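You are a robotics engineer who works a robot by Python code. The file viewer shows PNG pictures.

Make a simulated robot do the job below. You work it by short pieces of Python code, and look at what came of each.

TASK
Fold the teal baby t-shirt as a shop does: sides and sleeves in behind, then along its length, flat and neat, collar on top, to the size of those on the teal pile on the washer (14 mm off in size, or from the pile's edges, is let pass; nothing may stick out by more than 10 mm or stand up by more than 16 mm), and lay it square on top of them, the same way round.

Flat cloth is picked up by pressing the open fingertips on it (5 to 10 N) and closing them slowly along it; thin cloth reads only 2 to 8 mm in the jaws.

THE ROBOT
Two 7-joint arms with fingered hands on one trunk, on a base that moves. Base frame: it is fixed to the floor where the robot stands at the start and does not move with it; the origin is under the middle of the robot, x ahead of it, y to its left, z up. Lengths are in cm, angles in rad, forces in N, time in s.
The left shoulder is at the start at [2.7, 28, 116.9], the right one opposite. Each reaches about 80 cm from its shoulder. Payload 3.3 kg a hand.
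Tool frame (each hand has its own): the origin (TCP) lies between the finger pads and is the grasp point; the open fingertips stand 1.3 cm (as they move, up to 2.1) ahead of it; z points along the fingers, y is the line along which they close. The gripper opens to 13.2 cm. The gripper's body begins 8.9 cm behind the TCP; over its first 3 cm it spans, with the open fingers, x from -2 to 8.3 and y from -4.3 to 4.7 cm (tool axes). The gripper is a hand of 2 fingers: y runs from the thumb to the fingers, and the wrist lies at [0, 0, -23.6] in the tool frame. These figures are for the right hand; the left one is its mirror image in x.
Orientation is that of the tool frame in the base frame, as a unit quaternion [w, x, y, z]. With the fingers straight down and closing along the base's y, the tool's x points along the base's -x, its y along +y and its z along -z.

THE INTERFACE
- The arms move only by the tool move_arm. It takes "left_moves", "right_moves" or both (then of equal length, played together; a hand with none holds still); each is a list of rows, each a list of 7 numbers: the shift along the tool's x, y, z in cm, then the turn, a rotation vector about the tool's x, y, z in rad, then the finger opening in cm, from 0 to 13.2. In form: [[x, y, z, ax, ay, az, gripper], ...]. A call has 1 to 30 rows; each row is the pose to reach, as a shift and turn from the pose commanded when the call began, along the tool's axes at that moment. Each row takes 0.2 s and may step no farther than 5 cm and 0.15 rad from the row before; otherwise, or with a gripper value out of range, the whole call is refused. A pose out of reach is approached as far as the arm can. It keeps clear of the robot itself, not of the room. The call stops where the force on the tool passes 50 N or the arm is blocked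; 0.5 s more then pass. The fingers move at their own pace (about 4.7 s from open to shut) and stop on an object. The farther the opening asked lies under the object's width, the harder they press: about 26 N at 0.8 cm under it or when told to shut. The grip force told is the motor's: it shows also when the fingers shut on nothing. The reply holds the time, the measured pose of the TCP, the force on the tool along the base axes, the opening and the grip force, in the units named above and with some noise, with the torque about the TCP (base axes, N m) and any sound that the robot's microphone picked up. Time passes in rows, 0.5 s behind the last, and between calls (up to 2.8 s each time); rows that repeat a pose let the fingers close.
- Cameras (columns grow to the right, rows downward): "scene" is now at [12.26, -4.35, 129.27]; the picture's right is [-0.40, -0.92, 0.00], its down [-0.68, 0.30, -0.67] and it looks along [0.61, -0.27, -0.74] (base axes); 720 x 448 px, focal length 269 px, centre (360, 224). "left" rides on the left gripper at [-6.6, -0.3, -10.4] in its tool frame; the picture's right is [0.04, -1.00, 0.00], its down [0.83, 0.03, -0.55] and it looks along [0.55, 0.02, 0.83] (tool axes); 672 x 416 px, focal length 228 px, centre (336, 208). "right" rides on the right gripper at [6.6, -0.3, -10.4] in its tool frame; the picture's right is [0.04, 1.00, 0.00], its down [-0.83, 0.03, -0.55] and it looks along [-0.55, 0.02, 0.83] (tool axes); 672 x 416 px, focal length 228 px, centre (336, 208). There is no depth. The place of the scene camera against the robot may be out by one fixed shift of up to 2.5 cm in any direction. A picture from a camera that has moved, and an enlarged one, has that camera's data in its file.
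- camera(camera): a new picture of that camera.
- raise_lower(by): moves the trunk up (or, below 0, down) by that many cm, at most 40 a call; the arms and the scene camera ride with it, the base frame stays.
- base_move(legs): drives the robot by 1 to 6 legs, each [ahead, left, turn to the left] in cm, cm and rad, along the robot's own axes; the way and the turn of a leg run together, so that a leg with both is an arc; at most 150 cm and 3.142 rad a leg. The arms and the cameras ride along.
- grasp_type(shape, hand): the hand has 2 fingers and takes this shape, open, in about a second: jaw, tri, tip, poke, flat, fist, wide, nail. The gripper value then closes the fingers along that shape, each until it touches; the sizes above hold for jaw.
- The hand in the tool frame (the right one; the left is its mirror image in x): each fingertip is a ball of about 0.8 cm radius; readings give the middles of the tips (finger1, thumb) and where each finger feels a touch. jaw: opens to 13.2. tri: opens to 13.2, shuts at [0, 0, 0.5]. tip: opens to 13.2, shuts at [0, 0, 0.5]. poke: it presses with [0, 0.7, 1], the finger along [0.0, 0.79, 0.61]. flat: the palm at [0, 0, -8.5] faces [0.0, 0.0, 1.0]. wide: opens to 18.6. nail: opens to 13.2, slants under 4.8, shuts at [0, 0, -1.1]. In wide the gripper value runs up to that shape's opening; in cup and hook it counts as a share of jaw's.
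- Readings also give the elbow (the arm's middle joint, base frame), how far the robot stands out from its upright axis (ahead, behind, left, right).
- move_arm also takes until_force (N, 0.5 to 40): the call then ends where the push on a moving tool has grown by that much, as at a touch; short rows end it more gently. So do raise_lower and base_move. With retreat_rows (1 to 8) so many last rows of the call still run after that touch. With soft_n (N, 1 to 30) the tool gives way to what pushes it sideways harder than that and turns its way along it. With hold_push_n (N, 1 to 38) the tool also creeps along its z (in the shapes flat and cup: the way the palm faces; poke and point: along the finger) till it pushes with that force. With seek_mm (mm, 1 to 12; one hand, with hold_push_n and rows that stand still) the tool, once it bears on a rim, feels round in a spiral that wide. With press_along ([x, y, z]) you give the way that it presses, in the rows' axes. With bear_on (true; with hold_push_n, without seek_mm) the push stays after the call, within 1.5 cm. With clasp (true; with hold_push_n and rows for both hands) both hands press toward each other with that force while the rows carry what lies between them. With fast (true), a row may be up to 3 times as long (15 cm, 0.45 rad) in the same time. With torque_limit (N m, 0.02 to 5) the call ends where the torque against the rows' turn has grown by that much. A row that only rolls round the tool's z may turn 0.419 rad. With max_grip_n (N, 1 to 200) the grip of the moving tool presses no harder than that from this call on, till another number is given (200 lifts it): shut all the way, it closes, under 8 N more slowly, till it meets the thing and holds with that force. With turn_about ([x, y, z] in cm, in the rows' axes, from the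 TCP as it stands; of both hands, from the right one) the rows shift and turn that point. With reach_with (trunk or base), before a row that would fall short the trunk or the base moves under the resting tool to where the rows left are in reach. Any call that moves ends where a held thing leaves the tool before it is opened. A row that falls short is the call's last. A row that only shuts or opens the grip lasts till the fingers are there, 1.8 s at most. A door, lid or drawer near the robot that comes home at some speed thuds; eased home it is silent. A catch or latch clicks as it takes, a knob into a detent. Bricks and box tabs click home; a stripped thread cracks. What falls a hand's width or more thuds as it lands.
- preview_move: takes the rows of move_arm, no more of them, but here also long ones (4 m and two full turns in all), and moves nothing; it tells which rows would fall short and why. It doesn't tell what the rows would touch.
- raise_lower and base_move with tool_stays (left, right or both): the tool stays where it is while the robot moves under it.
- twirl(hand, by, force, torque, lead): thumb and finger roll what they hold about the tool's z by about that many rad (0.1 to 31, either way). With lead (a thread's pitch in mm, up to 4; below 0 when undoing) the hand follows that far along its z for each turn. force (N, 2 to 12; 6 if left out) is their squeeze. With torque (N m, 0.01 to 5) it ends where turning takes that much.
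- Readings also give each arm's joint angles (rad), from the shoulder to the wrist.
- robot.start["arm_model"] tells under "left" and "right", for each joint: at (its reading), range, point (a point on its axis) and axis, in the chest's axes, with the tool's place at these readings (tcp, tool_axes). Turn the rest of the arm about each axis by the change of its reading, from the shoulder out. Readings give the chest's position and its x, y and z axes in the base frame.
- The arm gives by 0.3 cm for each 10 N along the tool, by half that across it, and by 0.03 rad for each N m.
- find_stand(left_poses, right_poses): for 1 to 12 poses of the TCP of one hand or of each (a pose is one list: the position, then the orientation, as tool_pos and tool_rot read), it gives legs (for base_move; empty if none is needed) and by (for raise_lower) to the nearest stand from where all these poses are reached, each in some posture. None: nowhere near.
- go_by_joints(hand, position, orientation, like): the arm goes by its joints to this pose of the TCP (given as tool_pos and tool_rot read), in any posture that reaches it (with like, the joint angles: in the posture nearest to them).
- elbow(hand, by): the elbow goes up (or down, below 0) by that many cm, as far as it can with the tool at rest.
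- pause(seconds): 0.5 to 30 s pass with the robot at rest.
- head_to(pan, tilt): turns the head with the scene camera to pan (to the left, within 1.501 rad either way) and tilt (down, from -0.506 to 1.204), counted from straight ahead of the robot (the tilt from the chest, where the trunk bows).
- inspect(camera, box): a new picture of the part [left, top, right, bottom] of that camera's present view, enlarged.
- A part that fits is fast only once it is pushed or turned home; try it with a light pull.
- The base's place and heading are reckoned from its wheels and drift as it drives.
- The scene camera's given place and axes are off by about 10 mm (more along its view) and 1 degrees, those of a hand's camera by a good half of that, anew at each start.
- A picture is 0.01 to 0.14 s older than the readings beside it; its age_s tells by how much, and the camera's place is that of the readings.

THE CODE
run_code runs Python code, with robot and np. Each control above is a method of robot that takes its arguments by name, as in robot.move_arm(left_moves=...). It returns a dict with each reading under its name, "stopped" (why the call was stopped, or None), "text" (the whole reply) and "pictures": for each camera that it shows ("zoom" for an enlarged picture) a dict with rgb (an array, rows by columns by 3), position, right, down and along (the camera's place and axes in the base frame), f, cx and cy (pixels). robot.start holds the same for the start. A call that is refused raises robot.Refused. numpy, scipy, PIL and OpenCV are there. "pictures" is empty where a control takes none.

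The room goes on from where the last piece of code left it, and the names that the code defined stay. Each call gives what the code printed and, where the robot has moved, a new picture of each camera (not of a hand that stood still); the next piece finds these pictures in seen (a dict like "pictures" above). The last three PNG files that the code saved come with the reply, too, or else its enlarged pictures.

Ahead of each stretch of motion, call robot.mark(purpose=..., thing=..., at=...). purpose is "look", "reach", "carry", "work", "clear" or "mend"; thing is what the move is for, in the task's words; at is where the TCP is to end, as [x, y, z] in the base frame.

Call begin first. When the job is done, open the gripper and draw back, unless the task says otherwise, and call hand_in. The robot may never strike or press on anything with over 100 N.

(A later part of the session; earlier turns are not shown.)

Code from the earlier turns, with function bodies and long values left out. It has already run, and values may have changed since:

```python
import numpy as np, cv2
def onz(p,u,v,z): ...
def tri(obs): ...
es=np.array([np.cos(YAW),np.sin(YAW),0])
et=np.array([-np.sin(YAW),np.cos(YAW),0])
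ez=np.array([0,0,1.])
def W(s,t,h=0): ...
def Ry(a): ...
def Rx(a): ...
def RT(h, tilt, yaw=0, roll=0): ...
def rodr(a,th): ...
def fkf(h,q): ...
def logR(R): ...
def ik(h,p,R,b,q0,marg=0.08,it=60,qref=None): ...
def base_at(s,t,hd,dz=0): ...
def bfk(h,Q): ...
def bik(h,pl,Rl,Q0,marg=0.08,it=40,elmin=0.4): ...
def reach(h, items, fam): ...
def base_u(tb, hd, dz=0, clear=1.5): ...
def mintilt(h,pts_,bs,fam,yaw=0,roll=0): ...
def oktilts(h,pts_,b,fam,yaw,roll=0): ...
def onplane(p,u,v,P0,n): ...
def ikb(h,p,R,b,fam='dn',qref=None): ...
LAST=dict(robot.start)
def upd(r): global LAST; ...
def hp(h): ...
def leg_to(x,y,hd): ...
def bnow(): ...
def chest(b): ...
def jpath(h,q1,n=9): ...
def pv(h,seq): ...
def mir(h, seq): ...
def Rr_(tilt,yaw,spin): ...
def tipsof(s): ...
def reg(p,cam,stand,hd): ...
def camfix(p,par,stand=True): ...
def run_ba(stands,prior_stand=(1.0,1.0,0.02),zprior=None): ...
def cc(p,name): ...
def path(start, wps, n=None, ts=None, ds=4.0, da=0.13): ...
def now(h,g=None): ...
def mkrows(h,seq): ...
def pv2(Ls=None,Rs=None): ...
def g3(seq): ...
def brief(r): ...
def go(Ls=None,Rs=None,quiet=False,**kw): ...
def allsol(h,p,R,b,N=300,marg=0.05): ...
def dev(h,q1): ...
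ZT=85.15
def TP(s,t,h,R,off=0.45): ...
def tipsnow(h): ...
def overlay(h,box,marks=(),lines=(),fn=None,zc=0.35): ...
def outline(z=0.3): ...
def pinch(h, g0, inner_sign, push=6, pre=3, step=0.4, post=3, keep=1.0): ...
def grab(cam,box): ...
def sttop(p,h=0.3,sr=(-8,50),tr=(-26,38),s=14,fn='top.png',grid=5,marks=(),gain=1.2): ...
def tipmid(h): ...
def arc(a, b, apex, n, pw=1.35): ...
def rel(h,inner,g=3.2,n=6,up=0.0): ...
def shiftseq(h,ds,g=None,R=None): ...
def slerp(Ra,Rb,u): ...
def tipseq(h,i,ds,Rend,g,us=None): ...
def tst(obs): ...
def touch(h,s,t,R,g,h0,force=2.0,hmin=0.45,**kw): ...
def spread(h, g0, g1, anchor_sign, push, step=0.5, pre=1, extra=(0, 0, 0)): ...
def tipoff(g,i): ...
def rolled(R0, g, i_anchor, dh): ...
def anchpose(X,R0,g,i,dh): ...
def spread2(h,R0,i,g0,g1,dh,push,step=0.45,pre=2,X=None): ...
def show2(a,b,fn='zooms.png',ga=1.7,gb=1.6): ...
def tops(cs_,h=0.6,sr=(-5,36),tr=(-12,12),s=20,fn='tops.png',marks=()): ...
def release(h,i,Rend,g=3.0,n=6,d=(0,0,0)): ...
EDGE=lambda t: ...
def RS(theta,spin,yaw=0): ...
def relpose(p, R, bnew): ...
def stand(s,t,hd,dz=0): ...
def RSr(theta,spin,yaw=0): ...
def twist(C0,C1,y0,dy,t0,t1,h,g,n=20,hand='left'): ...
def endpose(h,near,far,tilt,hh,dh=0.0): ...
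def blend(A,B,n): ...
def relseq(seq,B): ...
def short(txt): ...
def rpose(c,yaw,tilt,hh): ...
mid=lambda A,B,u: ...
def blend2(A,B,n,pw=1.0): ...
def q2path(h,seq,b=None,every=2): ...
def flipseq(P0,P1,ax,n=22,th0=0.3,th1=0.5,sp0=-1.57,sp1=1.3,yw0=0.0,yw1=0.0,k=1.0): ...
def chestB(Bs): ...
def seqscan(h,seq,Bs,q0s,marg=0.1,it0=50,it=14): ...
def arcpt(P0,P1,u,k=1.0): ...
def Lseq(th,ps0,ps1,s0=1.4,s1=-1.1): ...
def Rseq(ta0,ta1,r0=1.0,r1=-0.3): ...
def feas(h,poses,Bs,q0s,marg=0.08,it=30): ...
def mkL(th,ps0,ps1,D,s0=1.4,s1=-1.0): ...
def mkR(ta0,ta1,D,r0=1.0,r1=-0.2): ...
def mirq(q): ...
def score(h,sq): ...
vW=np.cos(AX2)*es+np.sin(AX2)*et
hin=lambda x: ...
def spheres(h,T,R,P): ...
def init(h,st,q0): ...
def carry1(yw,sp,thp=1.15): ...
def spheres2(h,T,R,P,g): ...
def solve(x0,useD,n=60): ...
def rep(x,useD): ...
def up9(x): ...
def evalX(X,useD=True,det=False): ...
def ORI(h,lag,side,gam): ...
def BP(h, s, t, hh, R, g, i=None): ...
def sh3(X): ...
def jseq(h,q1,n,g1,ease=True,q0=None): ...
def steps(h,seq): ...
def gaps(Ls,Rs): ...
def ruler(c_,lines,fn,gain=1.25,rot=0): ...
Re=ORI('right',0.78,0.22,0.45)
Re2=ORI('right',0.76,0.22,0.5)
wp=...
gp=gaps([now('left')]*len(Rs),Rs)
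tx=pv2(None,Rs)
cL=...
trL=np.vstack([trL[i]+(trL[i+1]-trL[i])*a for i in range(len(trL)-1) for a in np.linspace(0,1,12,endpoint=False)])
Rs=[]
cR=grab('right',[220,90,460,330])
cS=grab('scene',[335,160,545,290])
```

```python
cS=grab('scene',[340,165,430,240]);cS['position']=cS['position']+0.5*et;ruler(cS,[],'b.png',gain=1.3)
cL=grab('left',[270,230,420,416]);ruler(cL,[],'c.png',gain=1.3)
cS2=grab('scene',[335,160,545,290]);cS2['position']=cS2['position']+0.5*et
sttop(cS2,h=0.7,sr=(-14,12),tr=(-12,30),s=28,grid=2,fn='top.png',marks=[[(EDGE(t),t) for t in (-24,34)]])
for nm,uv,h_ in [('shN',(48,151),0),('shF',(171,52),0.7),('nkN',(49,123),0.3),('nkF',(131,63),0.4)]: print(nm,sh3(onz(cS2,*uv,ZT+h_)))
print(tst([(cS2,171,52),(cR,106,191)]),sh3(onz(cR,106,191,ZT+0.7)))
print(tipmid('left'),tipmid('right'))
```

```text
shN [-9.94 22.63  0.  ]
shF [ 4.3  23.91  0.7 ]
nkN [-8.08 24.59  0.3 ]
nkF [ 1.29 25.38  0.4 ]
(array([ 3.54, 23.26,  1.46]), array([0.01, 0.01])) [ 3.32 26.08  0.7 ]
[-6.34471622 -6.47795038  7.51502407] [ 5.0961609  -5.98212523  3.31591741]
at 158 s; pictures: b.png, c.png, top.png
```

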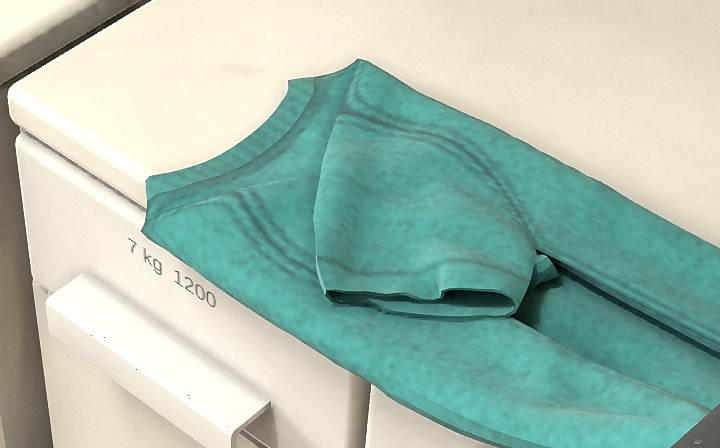

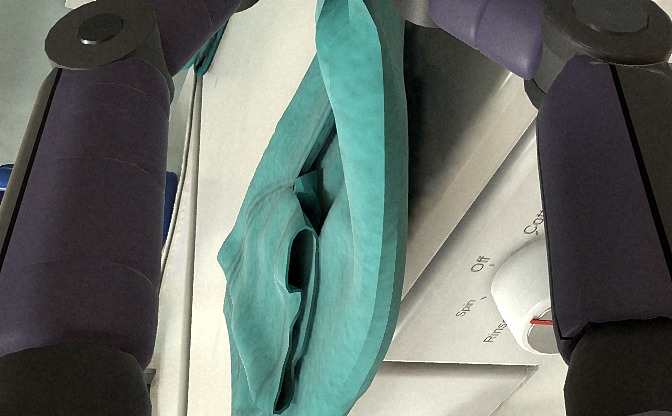

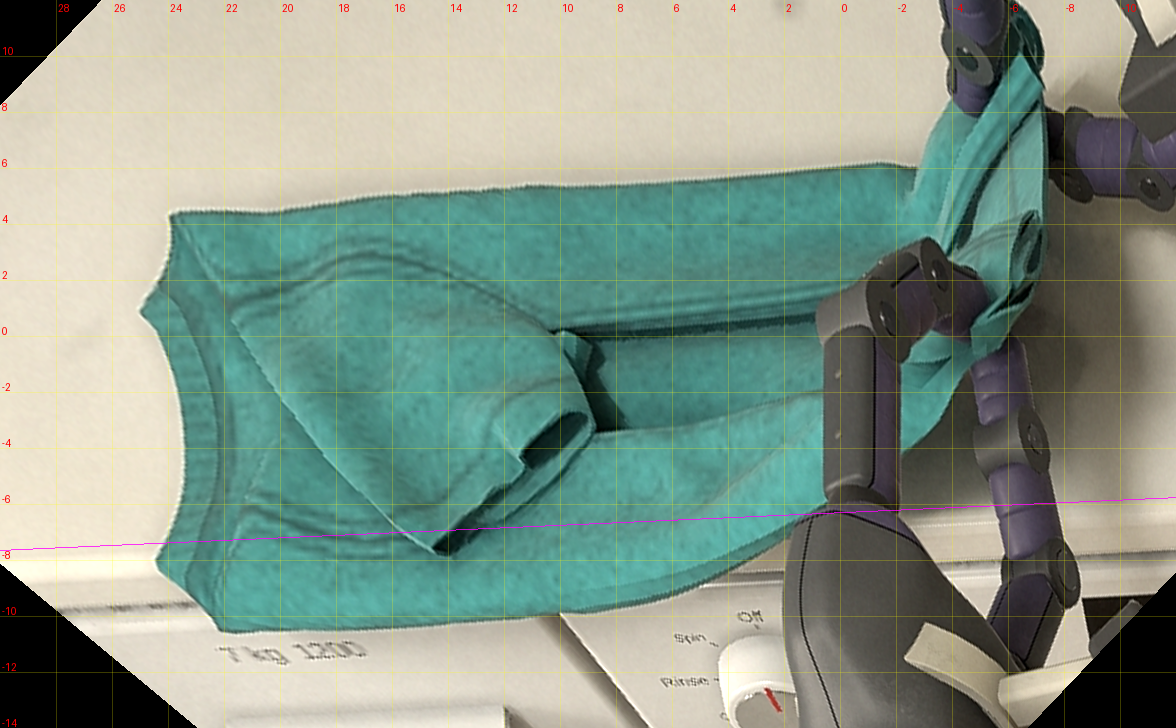

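```python
def TIP(h,s,t,hh,R,g=0.0):  # TCP from the middle of the tips as they now sit
    m=np.mean(LAST[h+'_fingertips'],0);return (W(s,t,hh)-R@m,R,g)
LA=[TIP('left',-6.9,-4.2,9.3,ORI('left',0.85,0.13,1.73)),TIP('left',-7.6,1.5,13.0,ORI('left',1.45,0.06,1.72))]
RA=[TIP('right',4.6,-3.9,8.2,ORI('right',0.92,0.05,0.55)),TIP('right',3.9,2.0,13.0,ORI('right',1.12,-0.04,0.57))]
n=10
Ls=path(now('left',0.0),LA,n=n,ts=[0.45,1]);Rs=path(now('right',0.0),RA,n=n,ts=[0.45,1])
sep=[np.linalg.norm((a[0]+a[1]@np.mean(LAST['left_fingertips'],0))-(b[0]+b[1]@np.mean(LAST['right_fingertips'],0))).round(2) for a,b in zip(Ls,Rs)]
gp=gaps(Ls,Rs);print(sep,gp,steps('left',Ls),steps('right',Rs));print(q2path('right',Rs).round(2)[::3]);print(q2path('left',Ls).round(2)[::3]);tx=pv2(Ls,Rs);print(tx)
# second half, as seen from the present stand
uD=-np.sin(0.078)*es+np.cos(0.078)*et;DD=11.5
LB=[TIP('left',-8.8,16.6,9.7,ORI('left',2.0,0,1.66)),TIP('left',-9.05,19.7,6.0,ORI('left',2.4,-0.08,1.64)),TIP('left',-9.15,21.4,3.1,ORI('left',2.65,-0.14,1.64))]
RB=[TIP('right',2.7,17.2,9.7,ORI('right',1.4,-0.1,0.6)),TIP('right',2.45,20.3,6.0,ORI('right',1.72,-0.3,0.72)),TIP('right',2.35,22.0,3.3,ORI('right',1.98,-0.48,0.82))]
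back=lambda S_:[(p-DD*uD,R,g) for p,R,g in S_]
L2=path(LA[-1],back(LB),n=10);R2_=path(RA[-1],back(RB),n=10)
print(gaps(Ls+L2,Rs+R2_)[0][10:],q2path('right',Rs+R2_).round(2)[10::3],q2path('left',Ls+L2).round(2)[10::3]);print(pv2(Ls+L2,Rs+R2_))
```

```text
[np.float64(11.94), np.float64(11.76), np.float64(11.65), np.float64(11.58), np.float64(11.54), np.float64(11.52), np.float64(11.51), np.float64(11.51), np.float64(11.51), np.float64(11.51)] (array([4. , 4.5, 5.2, 5.8, 6.4, 6.7, 6.8, 6.7, 6.7, 6.5]), {'left': array([ 5.5,  5.9,  6.3,  6.8,  7.3,  8. ,  8.8,  9.6, 10.5, 11.5]), 'right': array([3.2, 4.3, 3.9, 3.4, 3.5, 4.2, 5.2, 6.2, 7.3, 8.4])}) (np.float64(1.5), np.float64(0.11)) (np.float64(1.59), np.float64(0.054))
[[ 0.36  0.   -0.22  2.1   1.1  -1.62  1.77]
 [ 0.48  0.24 -0.5   2.11  0.99 -1.7   2.09]
 [ 0.68  0.3  -0.66  2.04  0.86 -1.82  2.27]
 [ 0.86  0.22 -0.75  1.87  0.76 -1.89  2.31]]
[[ 0.73  0.05 -1.55  1.6   0.48 -0.46  1.15]
 [ 0.65  0.07 -1.48  1.59  0.52 -0.33  1.33]
 [ 0.58  0.08 -1.38  1.61  0.53 -0.26  1.56]
 [ 0.53  0.09 -1.27  1.65  0.52 -0.24  1.81]]
every row is in reach
[5.6 4.9 4.4 4.  3.6 3.3 3.2 3.3 3.4 3.4] [[ 0.91  0.18 -0.8   1.75  0.72 -1.89  2.31]
 [ 0.99  0.04 -0.91  1.43  0.6  -1.83  2.27]
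 [ 1.02 -0.04 -1.    1.22  0.48 -1.73  2.2 ]
 [ 1.01 -0.1  -1.04  1.07  0.35 -1.62  2.08]] [[ 0.5   0.08 -1.24  1.64  0.52 -0.23  1.9 ]
 [ 0.42  0.06 -1.14  1.61  0.49 -0.22  2.19]
 [ 0.35  0.03 -1.02  1.57  0.44 -0.23  2.49]
 [ 0.3   0.   -0.9   1.51  0.34 -0.26  2.81]]
every row is in reach
at 158 s; pictures: scene
```

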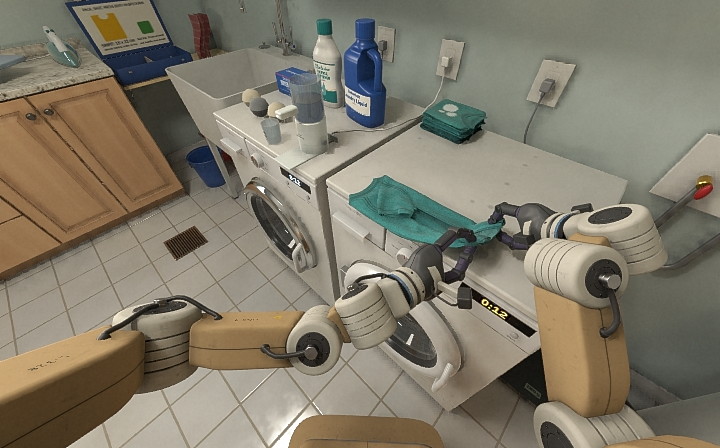

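```python
robot.mark(purpose='work',thing='hem of the teal baby t-shirt',at=RB[-1][0].round(1).tolist())
r=go(Ls,Rs)
cS2=grab('scene',[335,130,545,280]);cS2['position']=cS2['position']+0.5*et;ruler(cS2,[],'b.png',gain=1.3)
print(tipmid('left'),tipmid('right'))
```

```text
t=160.6 stopped=None
L st=[-7.97  1.6 ] h=12.92 F=[2.5, 3.4, -2.1] w=0.72 g=14.2 q=[0.52, 0.11, -1.25, 1.68, 0.51, -0.24, 1.79] tips=[[-0.04, 0.75, 0.35], [-0.08, -0.89, 0.29]]
R st=[3.45 1.79] h=13.68 F=[-0.1, 0.1, 0.0] w=0.00 g=13.9 q=[0.89, 0.22, -0.77, 1.87, 0.75, -1.91, 2.35] tips=[[-0.02, 0.92, 0.74], [0.0, -0.84, 0.67]]
left joints allow a turn about the tool's z of: [5.411, -1.571]
right joints allow a turn about the tool's z of: [0.873, -5.411]
stops so far: 1
[-7.66060637  1.53640946 13.01729032] [ 3.79503356  2.07298905 13.13090284]
at 161 s; pictures: scene, right, left, b.png
```

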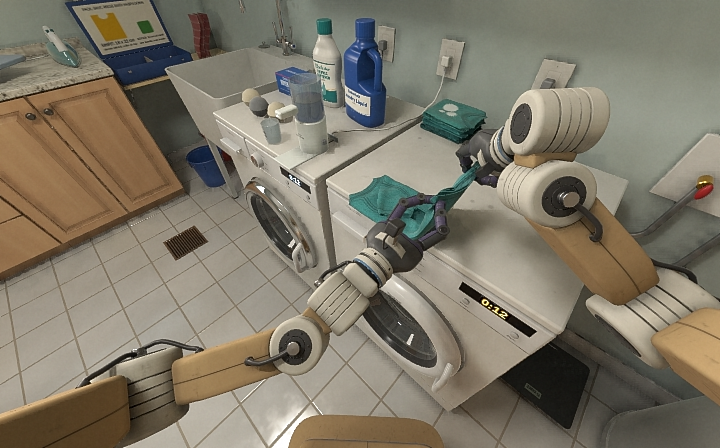

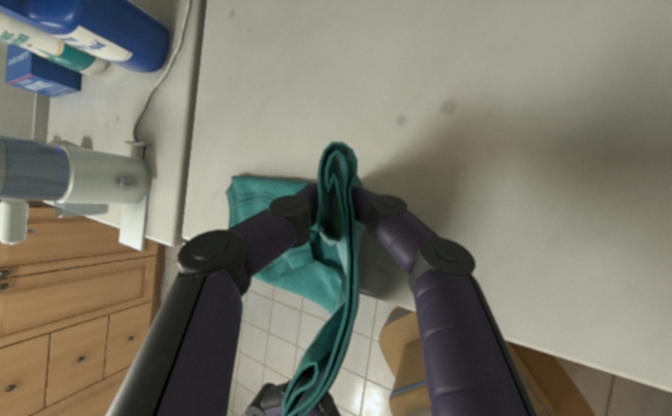

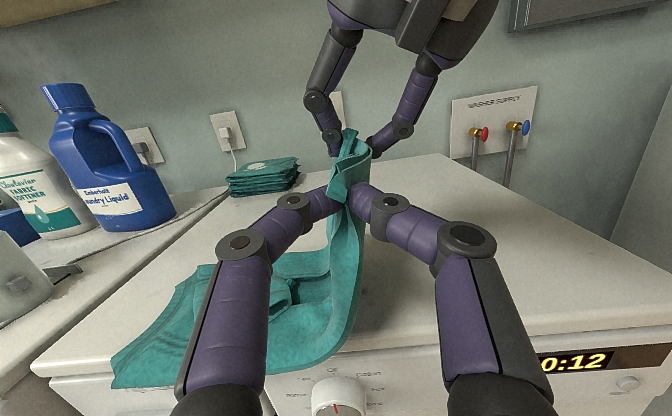

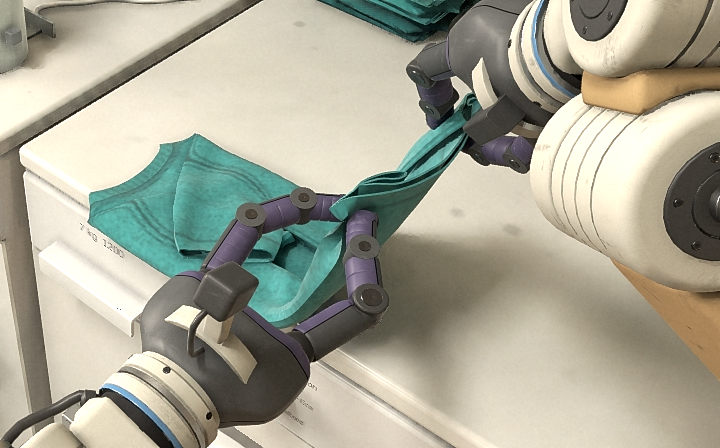

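```python
x0,y0,h0=LAST['robot x, y, heading'];d=DD*uD;leg=leg_to(x0+d[0],y0+d[1],h0);print(leg)
r=upd(robot.base_move(legs=[leg]));brief(r);print(r['robot x, y, heading'],tipmid('left'),tipmid('right'))
cS2=grab('scene',[345,150,535,290]);cS2['position']=cS2['position']+0.5*et;ruler(cS2,[],'b.png',gain=1.3)
```

```text
[7.417295382669878, 8.788272253760924, 0.0]
t=162.5 stopped=None
L st=[-8.79 13.13] h=12.90 F=[2.1, 3.3, -2.2] w=0.72 g=14.4 q=[0.52, 0.11, -1.25, 1.68, 0.51, -0.25, 1.8] tips=[[-0.04, 0.75, 0.35], [-0.08, -0.89, 0.29]]
R st=[ 2.58 13.28] h=13.65 F=[0.1, 0.0, 0.2] w=0.00 g=14.0 q=[0.89, 0.22, -0.77, 1.88, 0.74, -1.91, 2.35] tips=[[-0.02, 0.92, 0.74], [0.0, -0.84, 0.67]]
stops so far: 1
[-2.78, -32.83, 0.864] [-8.47399226 13.06712976 12.99526477] [ 2.92146232 13.56717431 13.10223362]
at 163 s; pictures: scene, right, left, b.png
```

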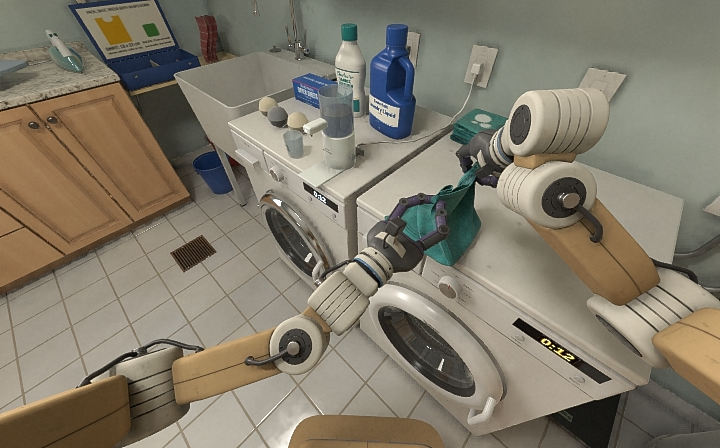

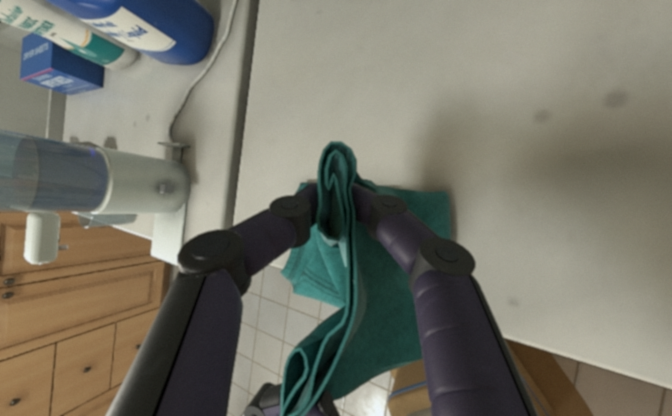

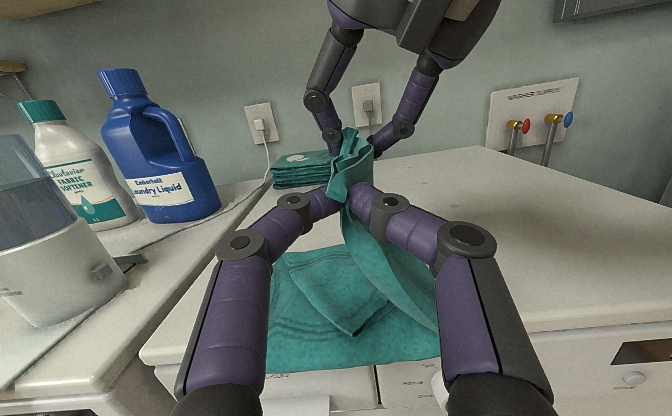

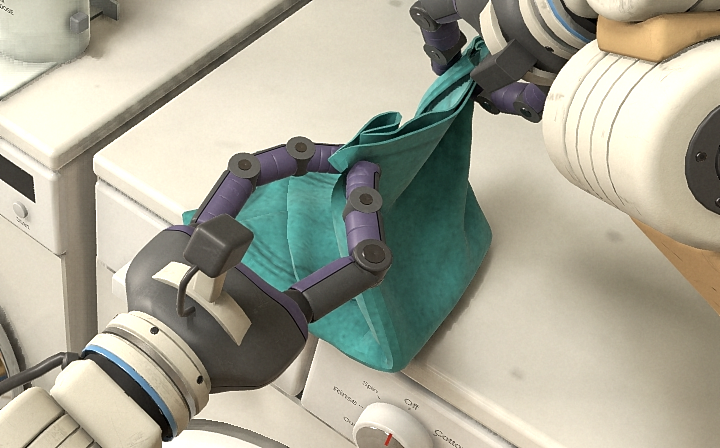

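```python
cR=grab('right',[250,130,480,416]);ruler(cR,[[W(-9.95,22.6,0)],[W(3.6,23.4,1.4)],[W(-8.1,24.6,0.3)],[W(1.2,25.3,0.4)],[W(EDGE(t),t,0) for t in (-10,34)]],'a.png',gain=1.3)
cL=grab('left',[130,220,480,416]);ruler(cL,[[W(-9.95,22.6,0)],[W(3.6,23.4,1.4)],[W(-8.1,24.6,0.3)],[W(1.2,25.3,0.4)],[W(EDGE(t),t,0) for t in (-10,34)]],'c.png',gain=1.3)
sttop(cR,h=0.7,sr=(-14,16),tr=(-6,30),s=28,grid=2,fn='top.png',marks=[[(EDGE(t),t) for t in (-24,34)],[(12.3,2.2)],[(-9.95,22.6)]])
```

```text
at 163 s; pictures: a.png, c.png, top.png
```

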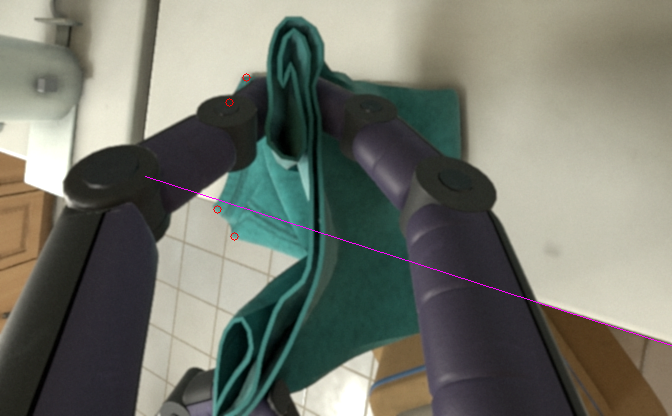

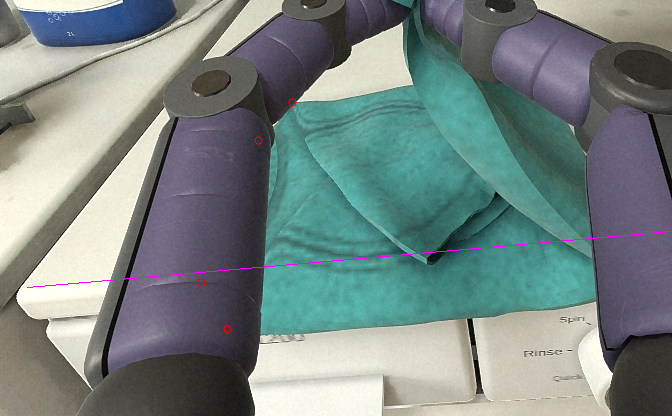

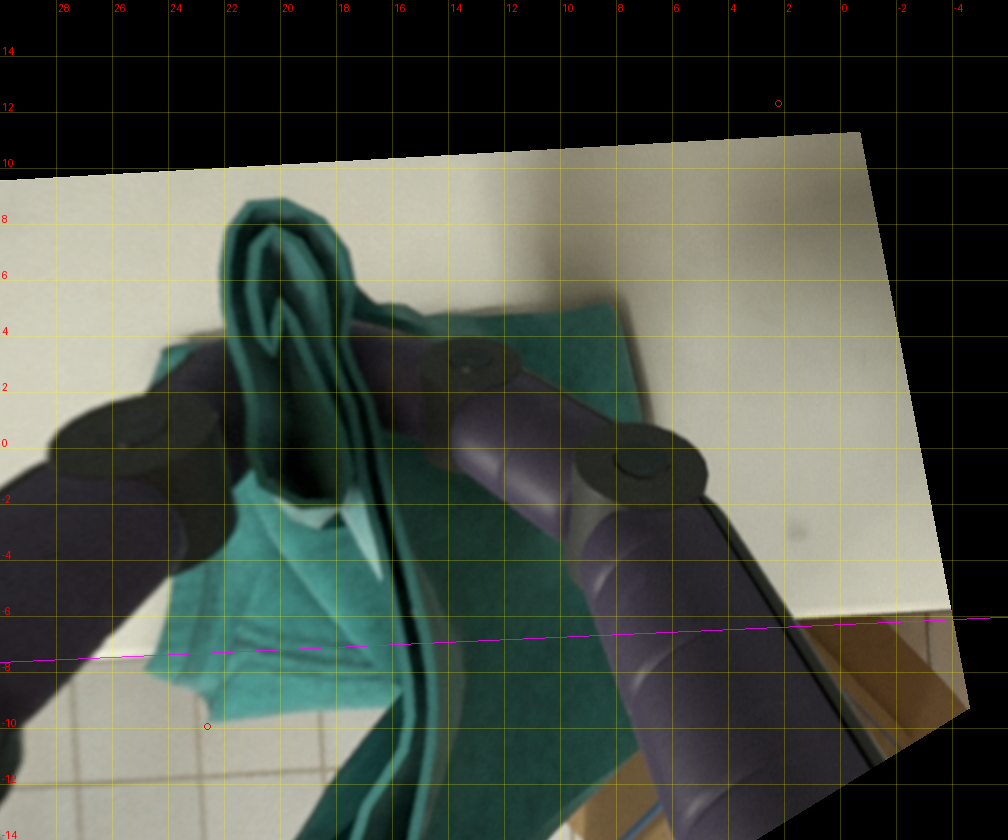

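```python
LB=[TIP('left',-8.95,16.6,9.8,ORI('left',2.0,0,1.64)),TIP('left',-9.2,19.8,6.0,ORI('left',2.42,-0.08,1.6))]
RB=[TIP('right',2.75,17.2,9.8,ORI('right',1.4,-0.1,0.6)),TIP('right',2.6,20.4,6.1,ORI('right',1.72,-0.3,0.72))]
Ls=path(now('left',0.0),LB,n=8);Rs=path(now('right',0.0),RB,n=8)
tx=pv2(Ls,Rs);print(tx,steps('left',Ls),steps('right',Rs),gaps(Ls,Rs)[0])
if 'every row' in tx:
    r=go(Ls,Rs);print(tipmid('left'),tipmid('right'))
    cS2=grab('scene',[350,165,510,290]);cS2['position']=cS2['position']+0.5*et;ruler(cS2,[],'b.png',gain=1.3)
    mk3=[[W(-9.95,22.6,0)],[W(3.6,23.4,1.4)],[W(-8.1,24.6,0.3)],[W(1.2,25.3,0.4)]]
    cR=grab('right',[230,110,500,416]);ruler(cR,mk3,'a.png',gain=1.3)
    cL=grab('left',[200,90,520,400]);ruler(cL,mk3,'c.png',gain=1.3)
```

```text
every row is in reach (np.float64(1.54), np.float64(0.124)) (np.float64(1.58), np.float64(0.083)) [5.8 5.3 5.  4.8 4.5 4.4 4.4 4.6]
t=165.3 stopped=None
L st=[-9.55 19.74] h=5.94 F=[2.0, 3.1, -2.3] w=0.72 g=13.9 q=[0.33, 0.06, -0.95, 1.62, 0.35, -0.3, 2.61] tips=[[-0.04, 0.75, 0.35], [-0.08, -0.89, 0.29]]
R st=[ 2.17 20.28] h=6.57 F=[0.0, 0.1, 0.3] w=0.00 g=13.9 q=[1.03, -0.04, -1.0, 1.23, 0.48, -1.74, 2.21] tips=[[0.06, 1.02, 0.74], [-0.02, -0.72, 0.64]]
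left joints allow a turn about the tool's z of: [6.283, -0.524]
right joints allow a turn about the tool's z of: [1.571, -6.283]
stops so far: 1
[-9.23201333 19.80179809  6.01939786] [ 2.67850152 20.27568807  6.07984197]
at 165 s; pictures: scene, right, left, b.png, a.png, c.png
```

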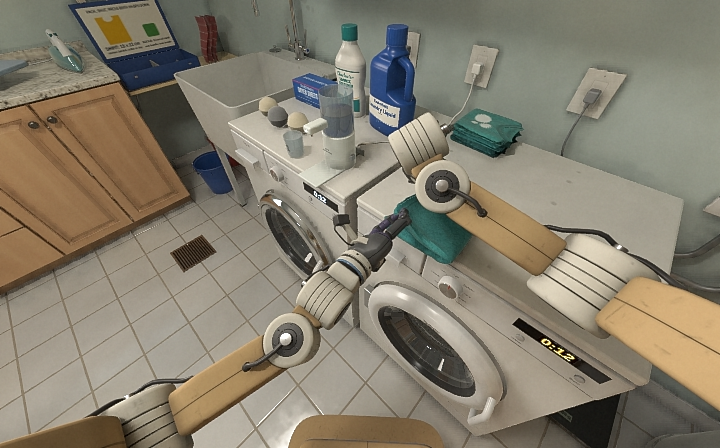

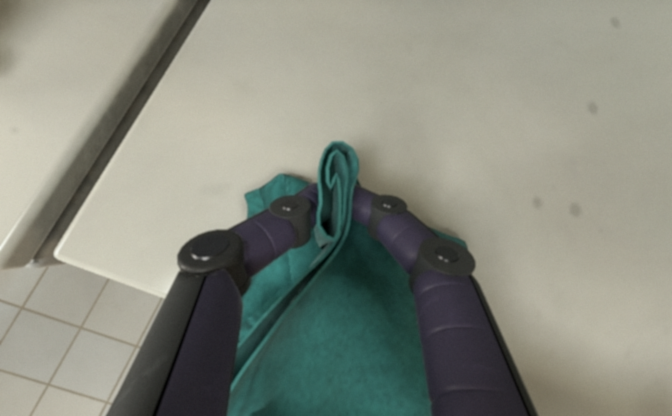

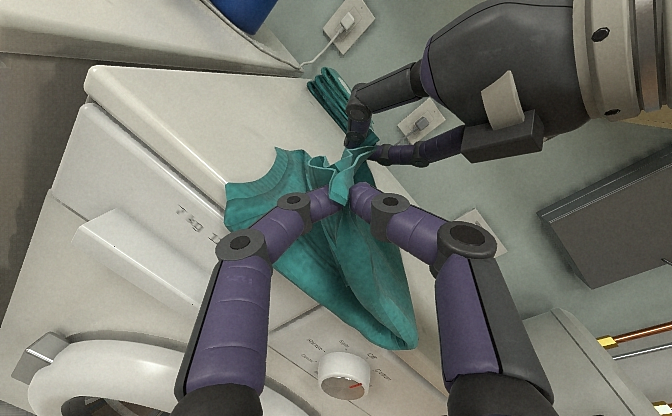

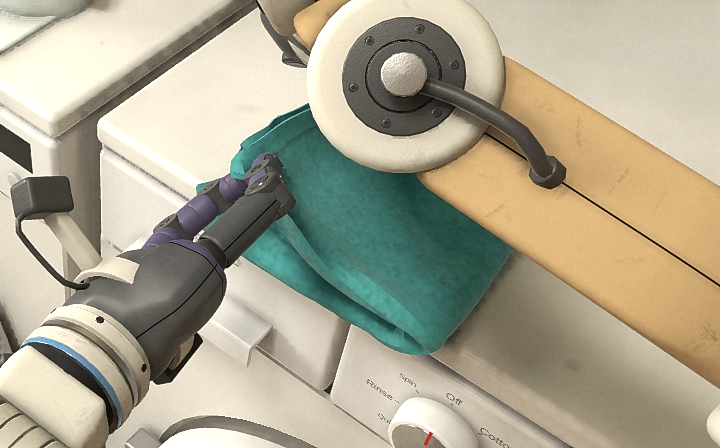

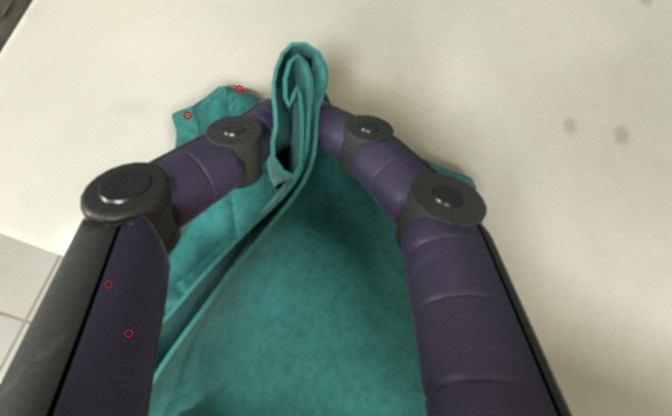

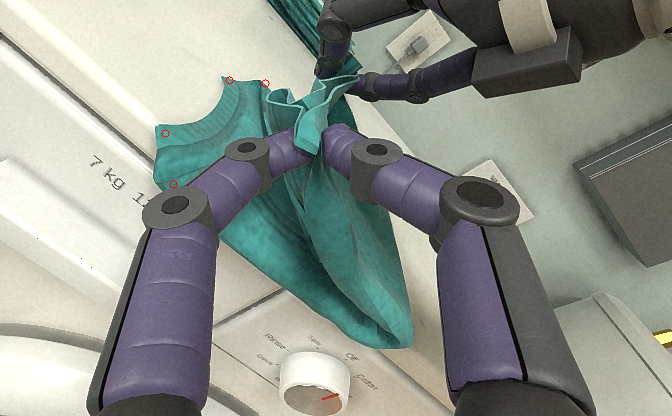

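```python
print('nkF',tst([(cR,173,113),(cL,222,77)]),sh3(onz(cR,173,113,ZT+0.4)))
print('shF',tst([(cR,222,87),(cL,260,82)]),sh3(onz(cR,222,87,ZT+1.0)))
print('nkN',sh3(onz(cL,155,126,ZT+0.2)),tst([(cL,155,126),(cS2,196,187)]))
print('foldN',tst([(cS2,428,352),(cL,408,347)]))
print('foldF',[sh3(onz(cR,474,185,ZT+h_)) for h_ in (0.8,1.5)],[sh3(onz(cS2,511,250,ZT+h_)) for h_ in (0.5,1.2)])
print('far side',[sh3(onz(cR,424,159,ZT+h_)) for h_ in (0.8,1.5,2.2)])
print('near side',[sh3(onz(cL,*uv,ZT-0.3)) for uv in [(220,238),(280,283),(340,330)]],[sh3(onz(cS2,*uv,ZT-0.3)) for uv in [(245,258),(300,295),(350,323)]])
print('hem corner N',tst([(cL,298,150),(cS2,231,170)]))
```

```text
nkF (array([ 0.96, 25.89,  0.28]), array([0.13, 0.13])) [ 0.95 25.99  0.4 ]
shF (array([ 3.28, 23.97,  1.34]), array([0.25, 0.25])) [ 3.36 24.29  1.  ]
nkN [-8.15 25.14  0.2 ] (array([-7.79, 25.18, -0.16]), array([0.06, 0.06]))
foldN (array([-9.02,  6.9 ,  1.55]), array([0.18, 0.18]))
foldF [array([5.24, 8.36, 0.8 ]), array([5.03, 8.88, 1.5 ])] [array([1.52, 7.85, 0.5 ]), array([0.83, 7.68, 1.2 ])]
far side [array([ 5.2 , 11.96,  0.8 ]), array([ 4.99, 12.34,  1.5 ]), array([ 4.79, 12.72,  2.2 ])]
near side [array([-10.21,  19.31,  -0.3 ]), array([-9.8 , 15.33, -0.3 ]), array([-9.43, 10.59, -0.3 ])] [array([-10.04,  18.96,  -0.3 ]), array([-9.86, 14.81, -0.3 ]), array([-9.38, 11.52, -0.3 ])]
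hem corner N (array([-10.4 ,  20.51,   6.08]), array([0.25, 0.25]))
at 165 s; pictures: none, as the robot has not moved
```

```python
LB=[TIP('left',-9.3,16.9,10.8,ORI('left',2.05,0,1.62)),TIP('left',-9.1,14.0,15.1,ORI('left',1.75,0.03,1.62))]
RB=[TIP('right',2.6,17.7,10.8,ORI('right',1.45,-0.12,0.62)),TIP('right',2.7,14.9,15.1,ORI('right',1.25,-0.06,0.6))]
Ls=path(now('left',0.0),LB,n=7,ts=[0.5,1]);Rs=path(now('right',0.0),RB,n=7,ts=[0.5,1])
tx=pv2(Ls,Rs);print(tx,steps('left',Ls),steps('right',Rs),gaps(Ls,Rs)[0],q2path('right',Rs)[-1].round(2))
if 'every row' in tx:
    robot.mark(purpose='work',thing='hem of the teal baby t-shirt',at=W(2.0,23.3,3.7).round(1).tolist())
    r=go(Ls,Rs);print(tipmid('left'),tipmid('right'))
    cS2=grab('scene',[350,165,510,290]);cS2['position']=cS2['position']+0.5*et;ruler(cS2,[[W(-9.0,6.9,1.55)],[W(5.1,8.3,1.0)]],'b.png',gain=1.3)
    mk3=[[W(-9.9,23.2,0)],[W(3.35,24.1,1.3)],[W(-8.0,25.15,0.1)],[W(0.95,25.9,0.3)],[W(-9.0,6.9,1.55)],[W(5.1,8.3,1.0)]]
    cR=grab('right',[230,110,500,416]);ruler(cR,mk3,'a.png',gain=1.3)
    cL=grab('left',[170,150,520,416]);ruler(cL,mk3,'c.png',gain=1.3)
```

```text
every row is in reach (np.float64(1.63), np.float64(0.109)) (np.float64(1.59), np.float64(0.093)) [4.9 5.2 5.5 5.7 5.8 5.9 5.9] [ 1.01  0.17 -0.82  1.75  0.65 -1.99  2.37]
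t=167.2 stopped=None
L st=[-9.37 14.02] h=14.97 F=[2.0, 3.2, -2.3] w=0.72 g=14.5 q=[0.48, 0.08, -1.15, 1.83, 0.47, -0.47, 1.97] tips=[[-0.04, 0.75, 0.35], [-0.08, -0.89, 0.29]]
R st=[ 2.33 14.83] h=15.74 F=[-0.4, 0.2, -0.2] w=0.00 g=14.0 q=[1.03, 0.17, -0.85, 1.74, 0.69, -2.0, 2.36] tips=[[0.06, 1.02, 0.74], [-0.02, -0.72, 0.64]]
left joints allow a turn about the tool's z of: [5.76, -1.222]
right joints allow a turn about the tool's z of: [0.698, -6.109]
stops so far: 1
[-9.05335684 13.99742988 15.05866486] [ 2.73439413 14.9416142  15.17325302]
at 167 s; pictures: scene, right, left, b.png, a.png, c.png
```

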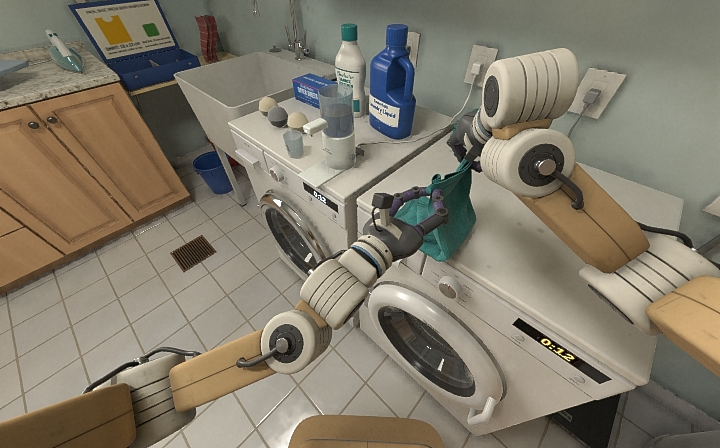

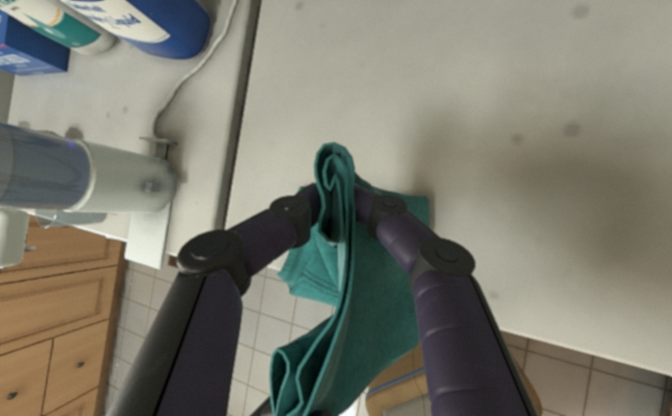

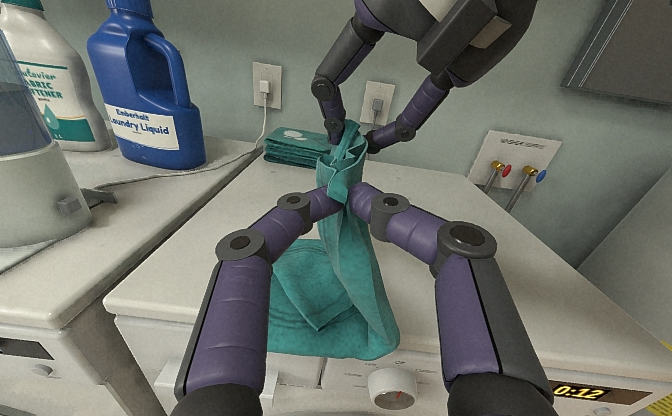

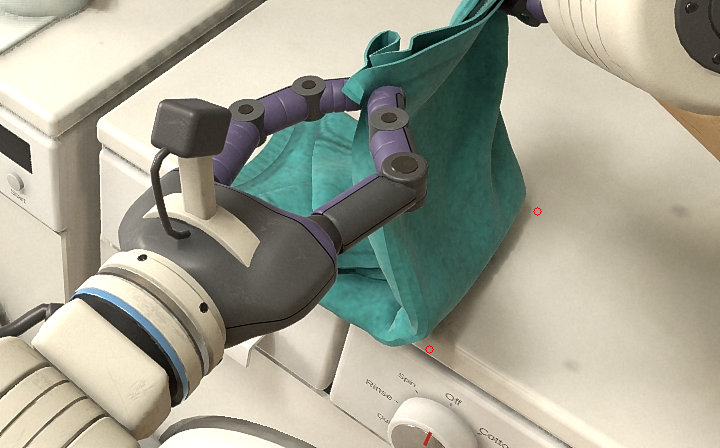

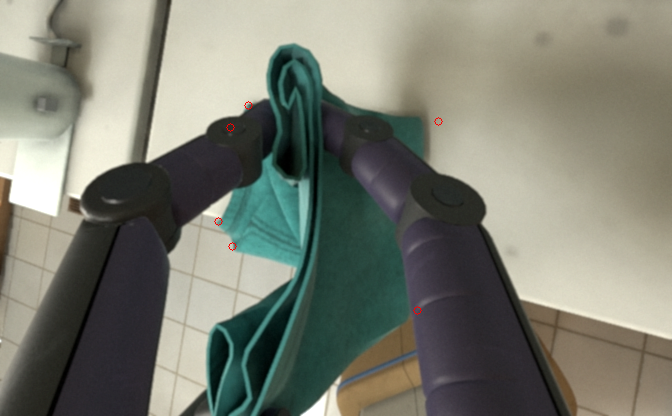

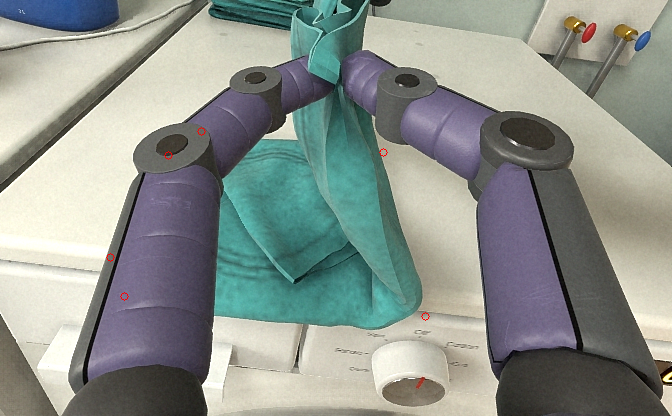

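```python
LB=[TIP('left',-9.4,18.1,11.7,ORI('left',2.1,0,1.6)),TIP('left',-9.65,21.4,6.6,ORI('left',2.5,-0.08,1.58)),TIP('left',-9.7,22.3,3.7,ORI('left',2.7,-0.12,1.58))]
RB=[TIP('right',2.45,19.0,11.7,ORI('right',1.45,-0.13,0.63)),TIP('right',2.2,22.2,6.8,ORI('right',1.75,-0.33,0.74)),TIP('right',2.1,23.1,4.2,ORI('right',1.92,-0.45,0.8))]
Ls=path(now('left',0.0),LB,n=11);Rs=path(now('right',0.0),RB,n=11)
tx=pv2(Ls,Rs);print(tx,steps('left',Ls),steps('right',Rs),gaps(Ls,Rs)[0],q2path('right',Rs)[-1].round(2),q2path('left',Ls)[-1].round(2))
if 'every row' in tx:
    r=go(Ls,Rs);print(tipmid('left'),tipmid('right'))
    cS2=grab('scene',[350,165,510,290]);cS2['position']=cS2['position']+0.5*et;ruler(cS2,[[W(-9.0,6.9,1.55)],[W(5.1,8.3,1.0)]],'b.png',gain=1.3)
    cR=grab('right',[230,110,500,416]);ruler(cR,mk3,'a.png',gain=1.3)
    cL=grab('left',[200,90,520,400]);ruler(cL,mk3,'c.png',gain=1.3)
```

```text
every row is in reach (np.float64(1.36), np.float64(0.088)) (np.float64(2.03), np.float64(0.07)) [5.4 4.9 4.5 4.2 4.  3.9 3.9 3.8 3.9 3.9 3.9] [ 1.04 -0.14 -1.02  1.01  0.37 -1.6   2.12] [ 0.32  0.09 -0.85  1.59  0.2  -0.3   2.93]
t=170.1 stopped=None
L st=[-10.12  22.21] h=3.68 F=[1.9, 2.9, -2.0] w=0.72 g=13.6 q=[0.24, 0.01, -0.7, 1.61, 0.09, -0.31, 2.82] tips=[[-0.04, 0.75, 0.35], [-0.08, -0.89, 0.29]]
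R st=[ 1.44 23.15] h=4.59 F=[0.0, 0.0, 0.7] w=0.00 g=13.7 q=[1.05, -0.15, -1.02, 1.01, 0.38, -1.61, 2.11] tips=[[0.06, 1.02, 0.74], [-0.02, -0.72, 0.64]]
left joints allow a turn about the tool's z of: [6.283, -0.349]
right joints allow a turn about the tool's z of: [1.047, -5.411]
stops so far: 1
[-9.80345327 22.30003309  3.7347389 ] [ 1.98882939 23.15563531  4.14503803]
at 170 s; pictures: scene, right, left, b.png, a.png, c.png
```

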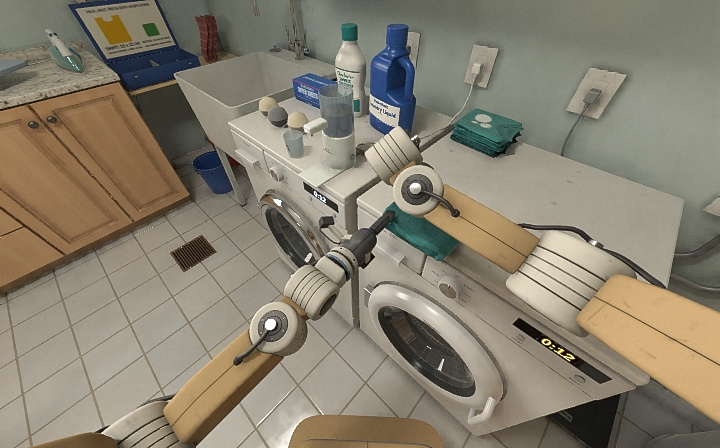

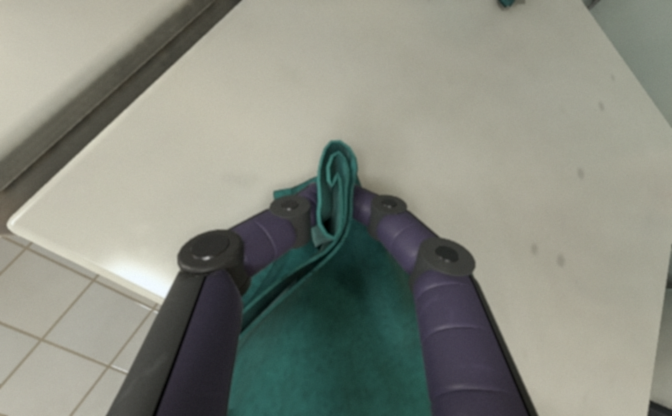

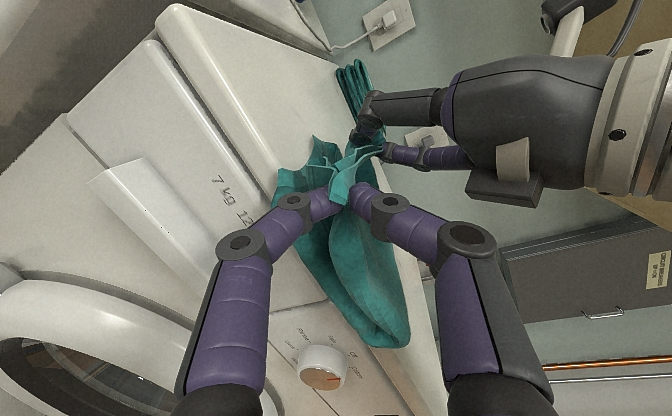

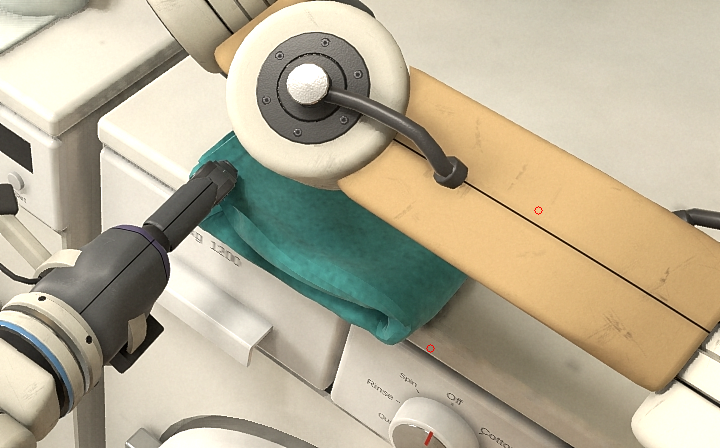

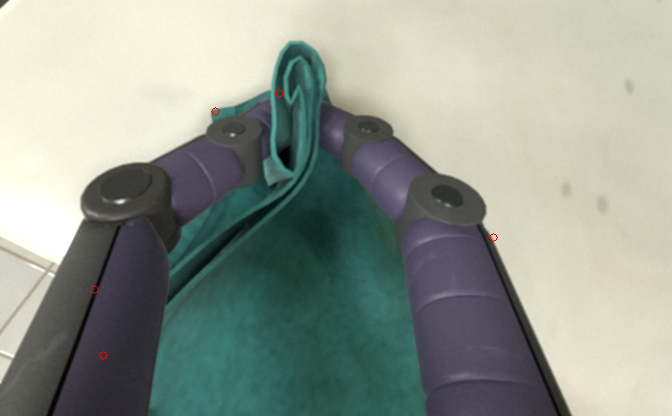

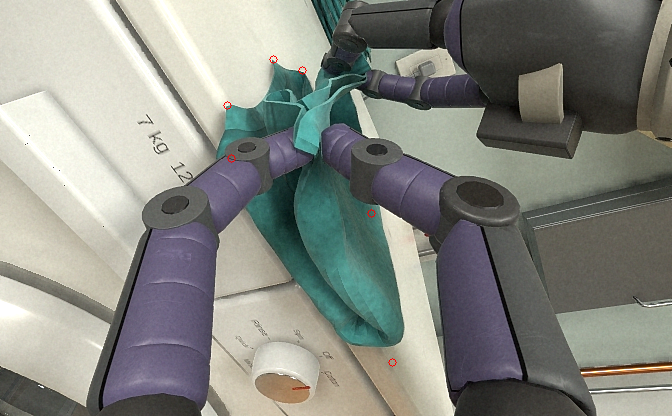

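```python
cL=grab('left',[265,110,405,220]);ruler(cL,[],'c.png',gain=1.4,rot=1)
cS3=grab('scene',[380,190,430,235]);cS3['position']=cS3['position']+0.5*et;ruler(cS3,[],'b.png',gain=1.4)
print(sh3(cL['position']),[sh3(X) for X in tipsnow('left')],[sh3(X) for X in tipsnow('right')])
```

```text
[-21.21  26.19   7.35] [array([-9.91, 22.62,  2.99]), array([-9.69, 21.98,  4.48])] [array([ 2.51, 22.5 ,  4.4 ]), array([ 1.47, 23.81,  3.89])]
at 170 s; pictures: c.png, b.png
```

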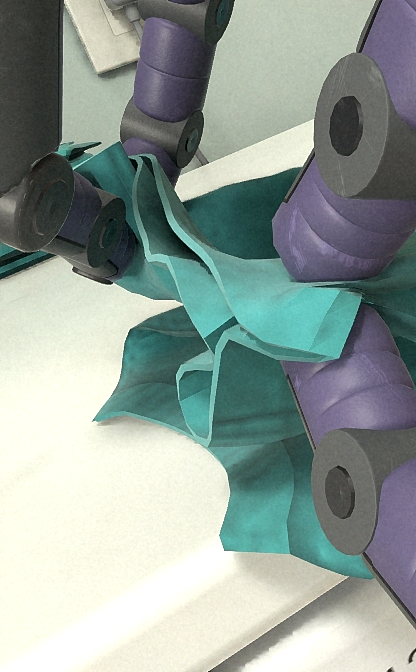

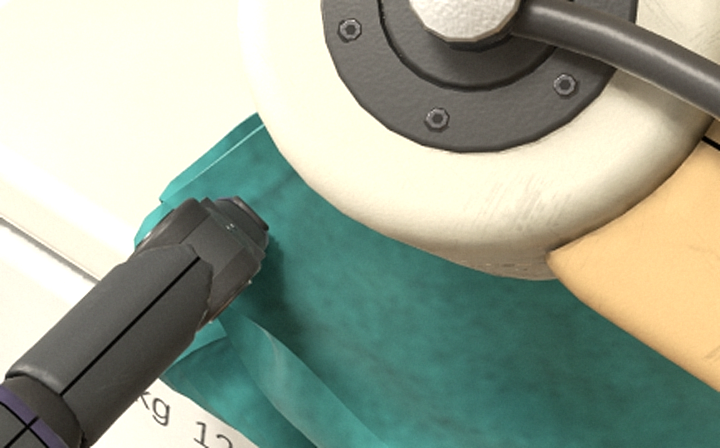

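```python
pl,Rl=hp('left');pr,Rr=hp('right')
Rl2=ORI('left',2.8,-0.16,1.58)
a=TIP('left',-9.9,22.4,2.7,Rl2);b=TIP('right',2.05,23.2,3.2,Rr)
Ls=blend(now('left',0.0),a,2)
for k,g in enumerate((1.3,1.7,2.2,2.4)): Ls.append((a[0]+ez*0.12*(k+1),Rl2,2.4))
e=Ls[-1][0]
Ls+=[(e-d*vW+ez*z_,Rl2,2.4) for d,z_ in ((0.8,0),(2.2,-0.1),(4.0,0),(6.0,0.3),(7.5,0.6),(8,0.8))]
Rs=blend(now('right',0.0),b,2)+[b]*6
yth=-Rr[:,1]*1.0;yth=yth-ez*(yth@ez)*0.8   # towards the thumb, nearly level
for k in range(1,6): Rs.append((b[0]+yth*0.27*k,Rr,3.0))
e=Rs[-1][0]
Rs+=[(e+ez*1.2+0.3*et,Rr,3.0),(e+ez*3.0-0.3*et,Rr,3.0)]
Rx_=ORI('right',1.3,-0.1,0.75)
Rs+=path(Rs[-1],[(TP(-1,12,10,Rx_),Rx_,3.0)],n=6)
Ls=Ls+[Ls[-1]]*(len(Rs)-len(Ls))
tx=pv2(Ls,Rs);gp=gaps(Ls,Rs);print(tx,steps('left',Ls),steps('right',Rs),gp[0],q2path('right',Rs)[[12,14,-1]].round(2),q2path('left',Ls)[[5,-1]].round(2))
if 'every row' in tx:
    robot.mark(purpose='clear',thing='hem of the teal baby t-shirt',at=Rs[-1][0].round(1).tolist())
    r=go(Ls,Rs);print(tipmid('left'),tipmid('right'))
    cS2=grab('scene',[365,175,495,280]);cS2['position']=cS2['position']+0.5*et;ruler(cS2,[],'b.png',gain=1.3)
    cR=grab('right',[130,100,470,400]);ruler(cR,[],'a.png',gain=1.3)
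    cL=grab('left',[220,90,460,330]);ruler(cL,[],'c.png',gain=1.3,rot=1)
```

```text
every row is in reach (np.float64(2.02), np.float64(0.052)) (np.float64(2.14), np.float64(0.115)) [ 3.7  3.7  3.   2.9  2.8  2.7  3.   3.8  4.7  5.8  6.7  6.7  6.6  7.3
  8.6  8.9  9.5 10.5 11.7 13.  14.3] [[ 1.05 -0.21 -1.02  0.9   0.36 -1.54  2.14]
 [ 1.08 -0.18 -1.01  0.98  0.37 -1.63  2.11]
 [ 1.07  0.36 -1.34  1.96  0.74 -1.97  2.72]] [[ 0.23 -0.   -0.68  1.61  0.06 -0.35  2.9 ]
 [ 0.02  0.17 -0.67  1.94  0.07 -0.42  2.9 ]]
t=174.9 stopped=None
L st=[-18.12  21.23] h=3.91 F=[2.2, 3.2, -2.6] w=2.47 g=0.0 q=[-0.07, 0.01, -0.47, 1.96, -0.12, -0.43, 2.78] tips=[[-0.02, 1.98, 0.53], [-0.01, -2.15, 0.46]]
R st=[-1.2  11.74] h=10.40 F=[-0.1, 0.5, 0.3] w=2.98 g=0.1 q=[1.07, 0.36, -1.32, 1.97, 0.74, -1.97, 2.71] tips=[[0.06, 2.3, 0.54], [0.02, -2.31, 0.44]]
left joints allow a turn about the tool's z of: [6.283, -0.175]
right joints allow a turn about the tool's z of: [0.349, -6.283]
stops so far: 1
[-17.62724738  21.3111277    3.92152174] [-0.85655831 11.9148714  10.09269571]
at 175 s; pictures: scene, right, left, b.png, a.png, c.png
```

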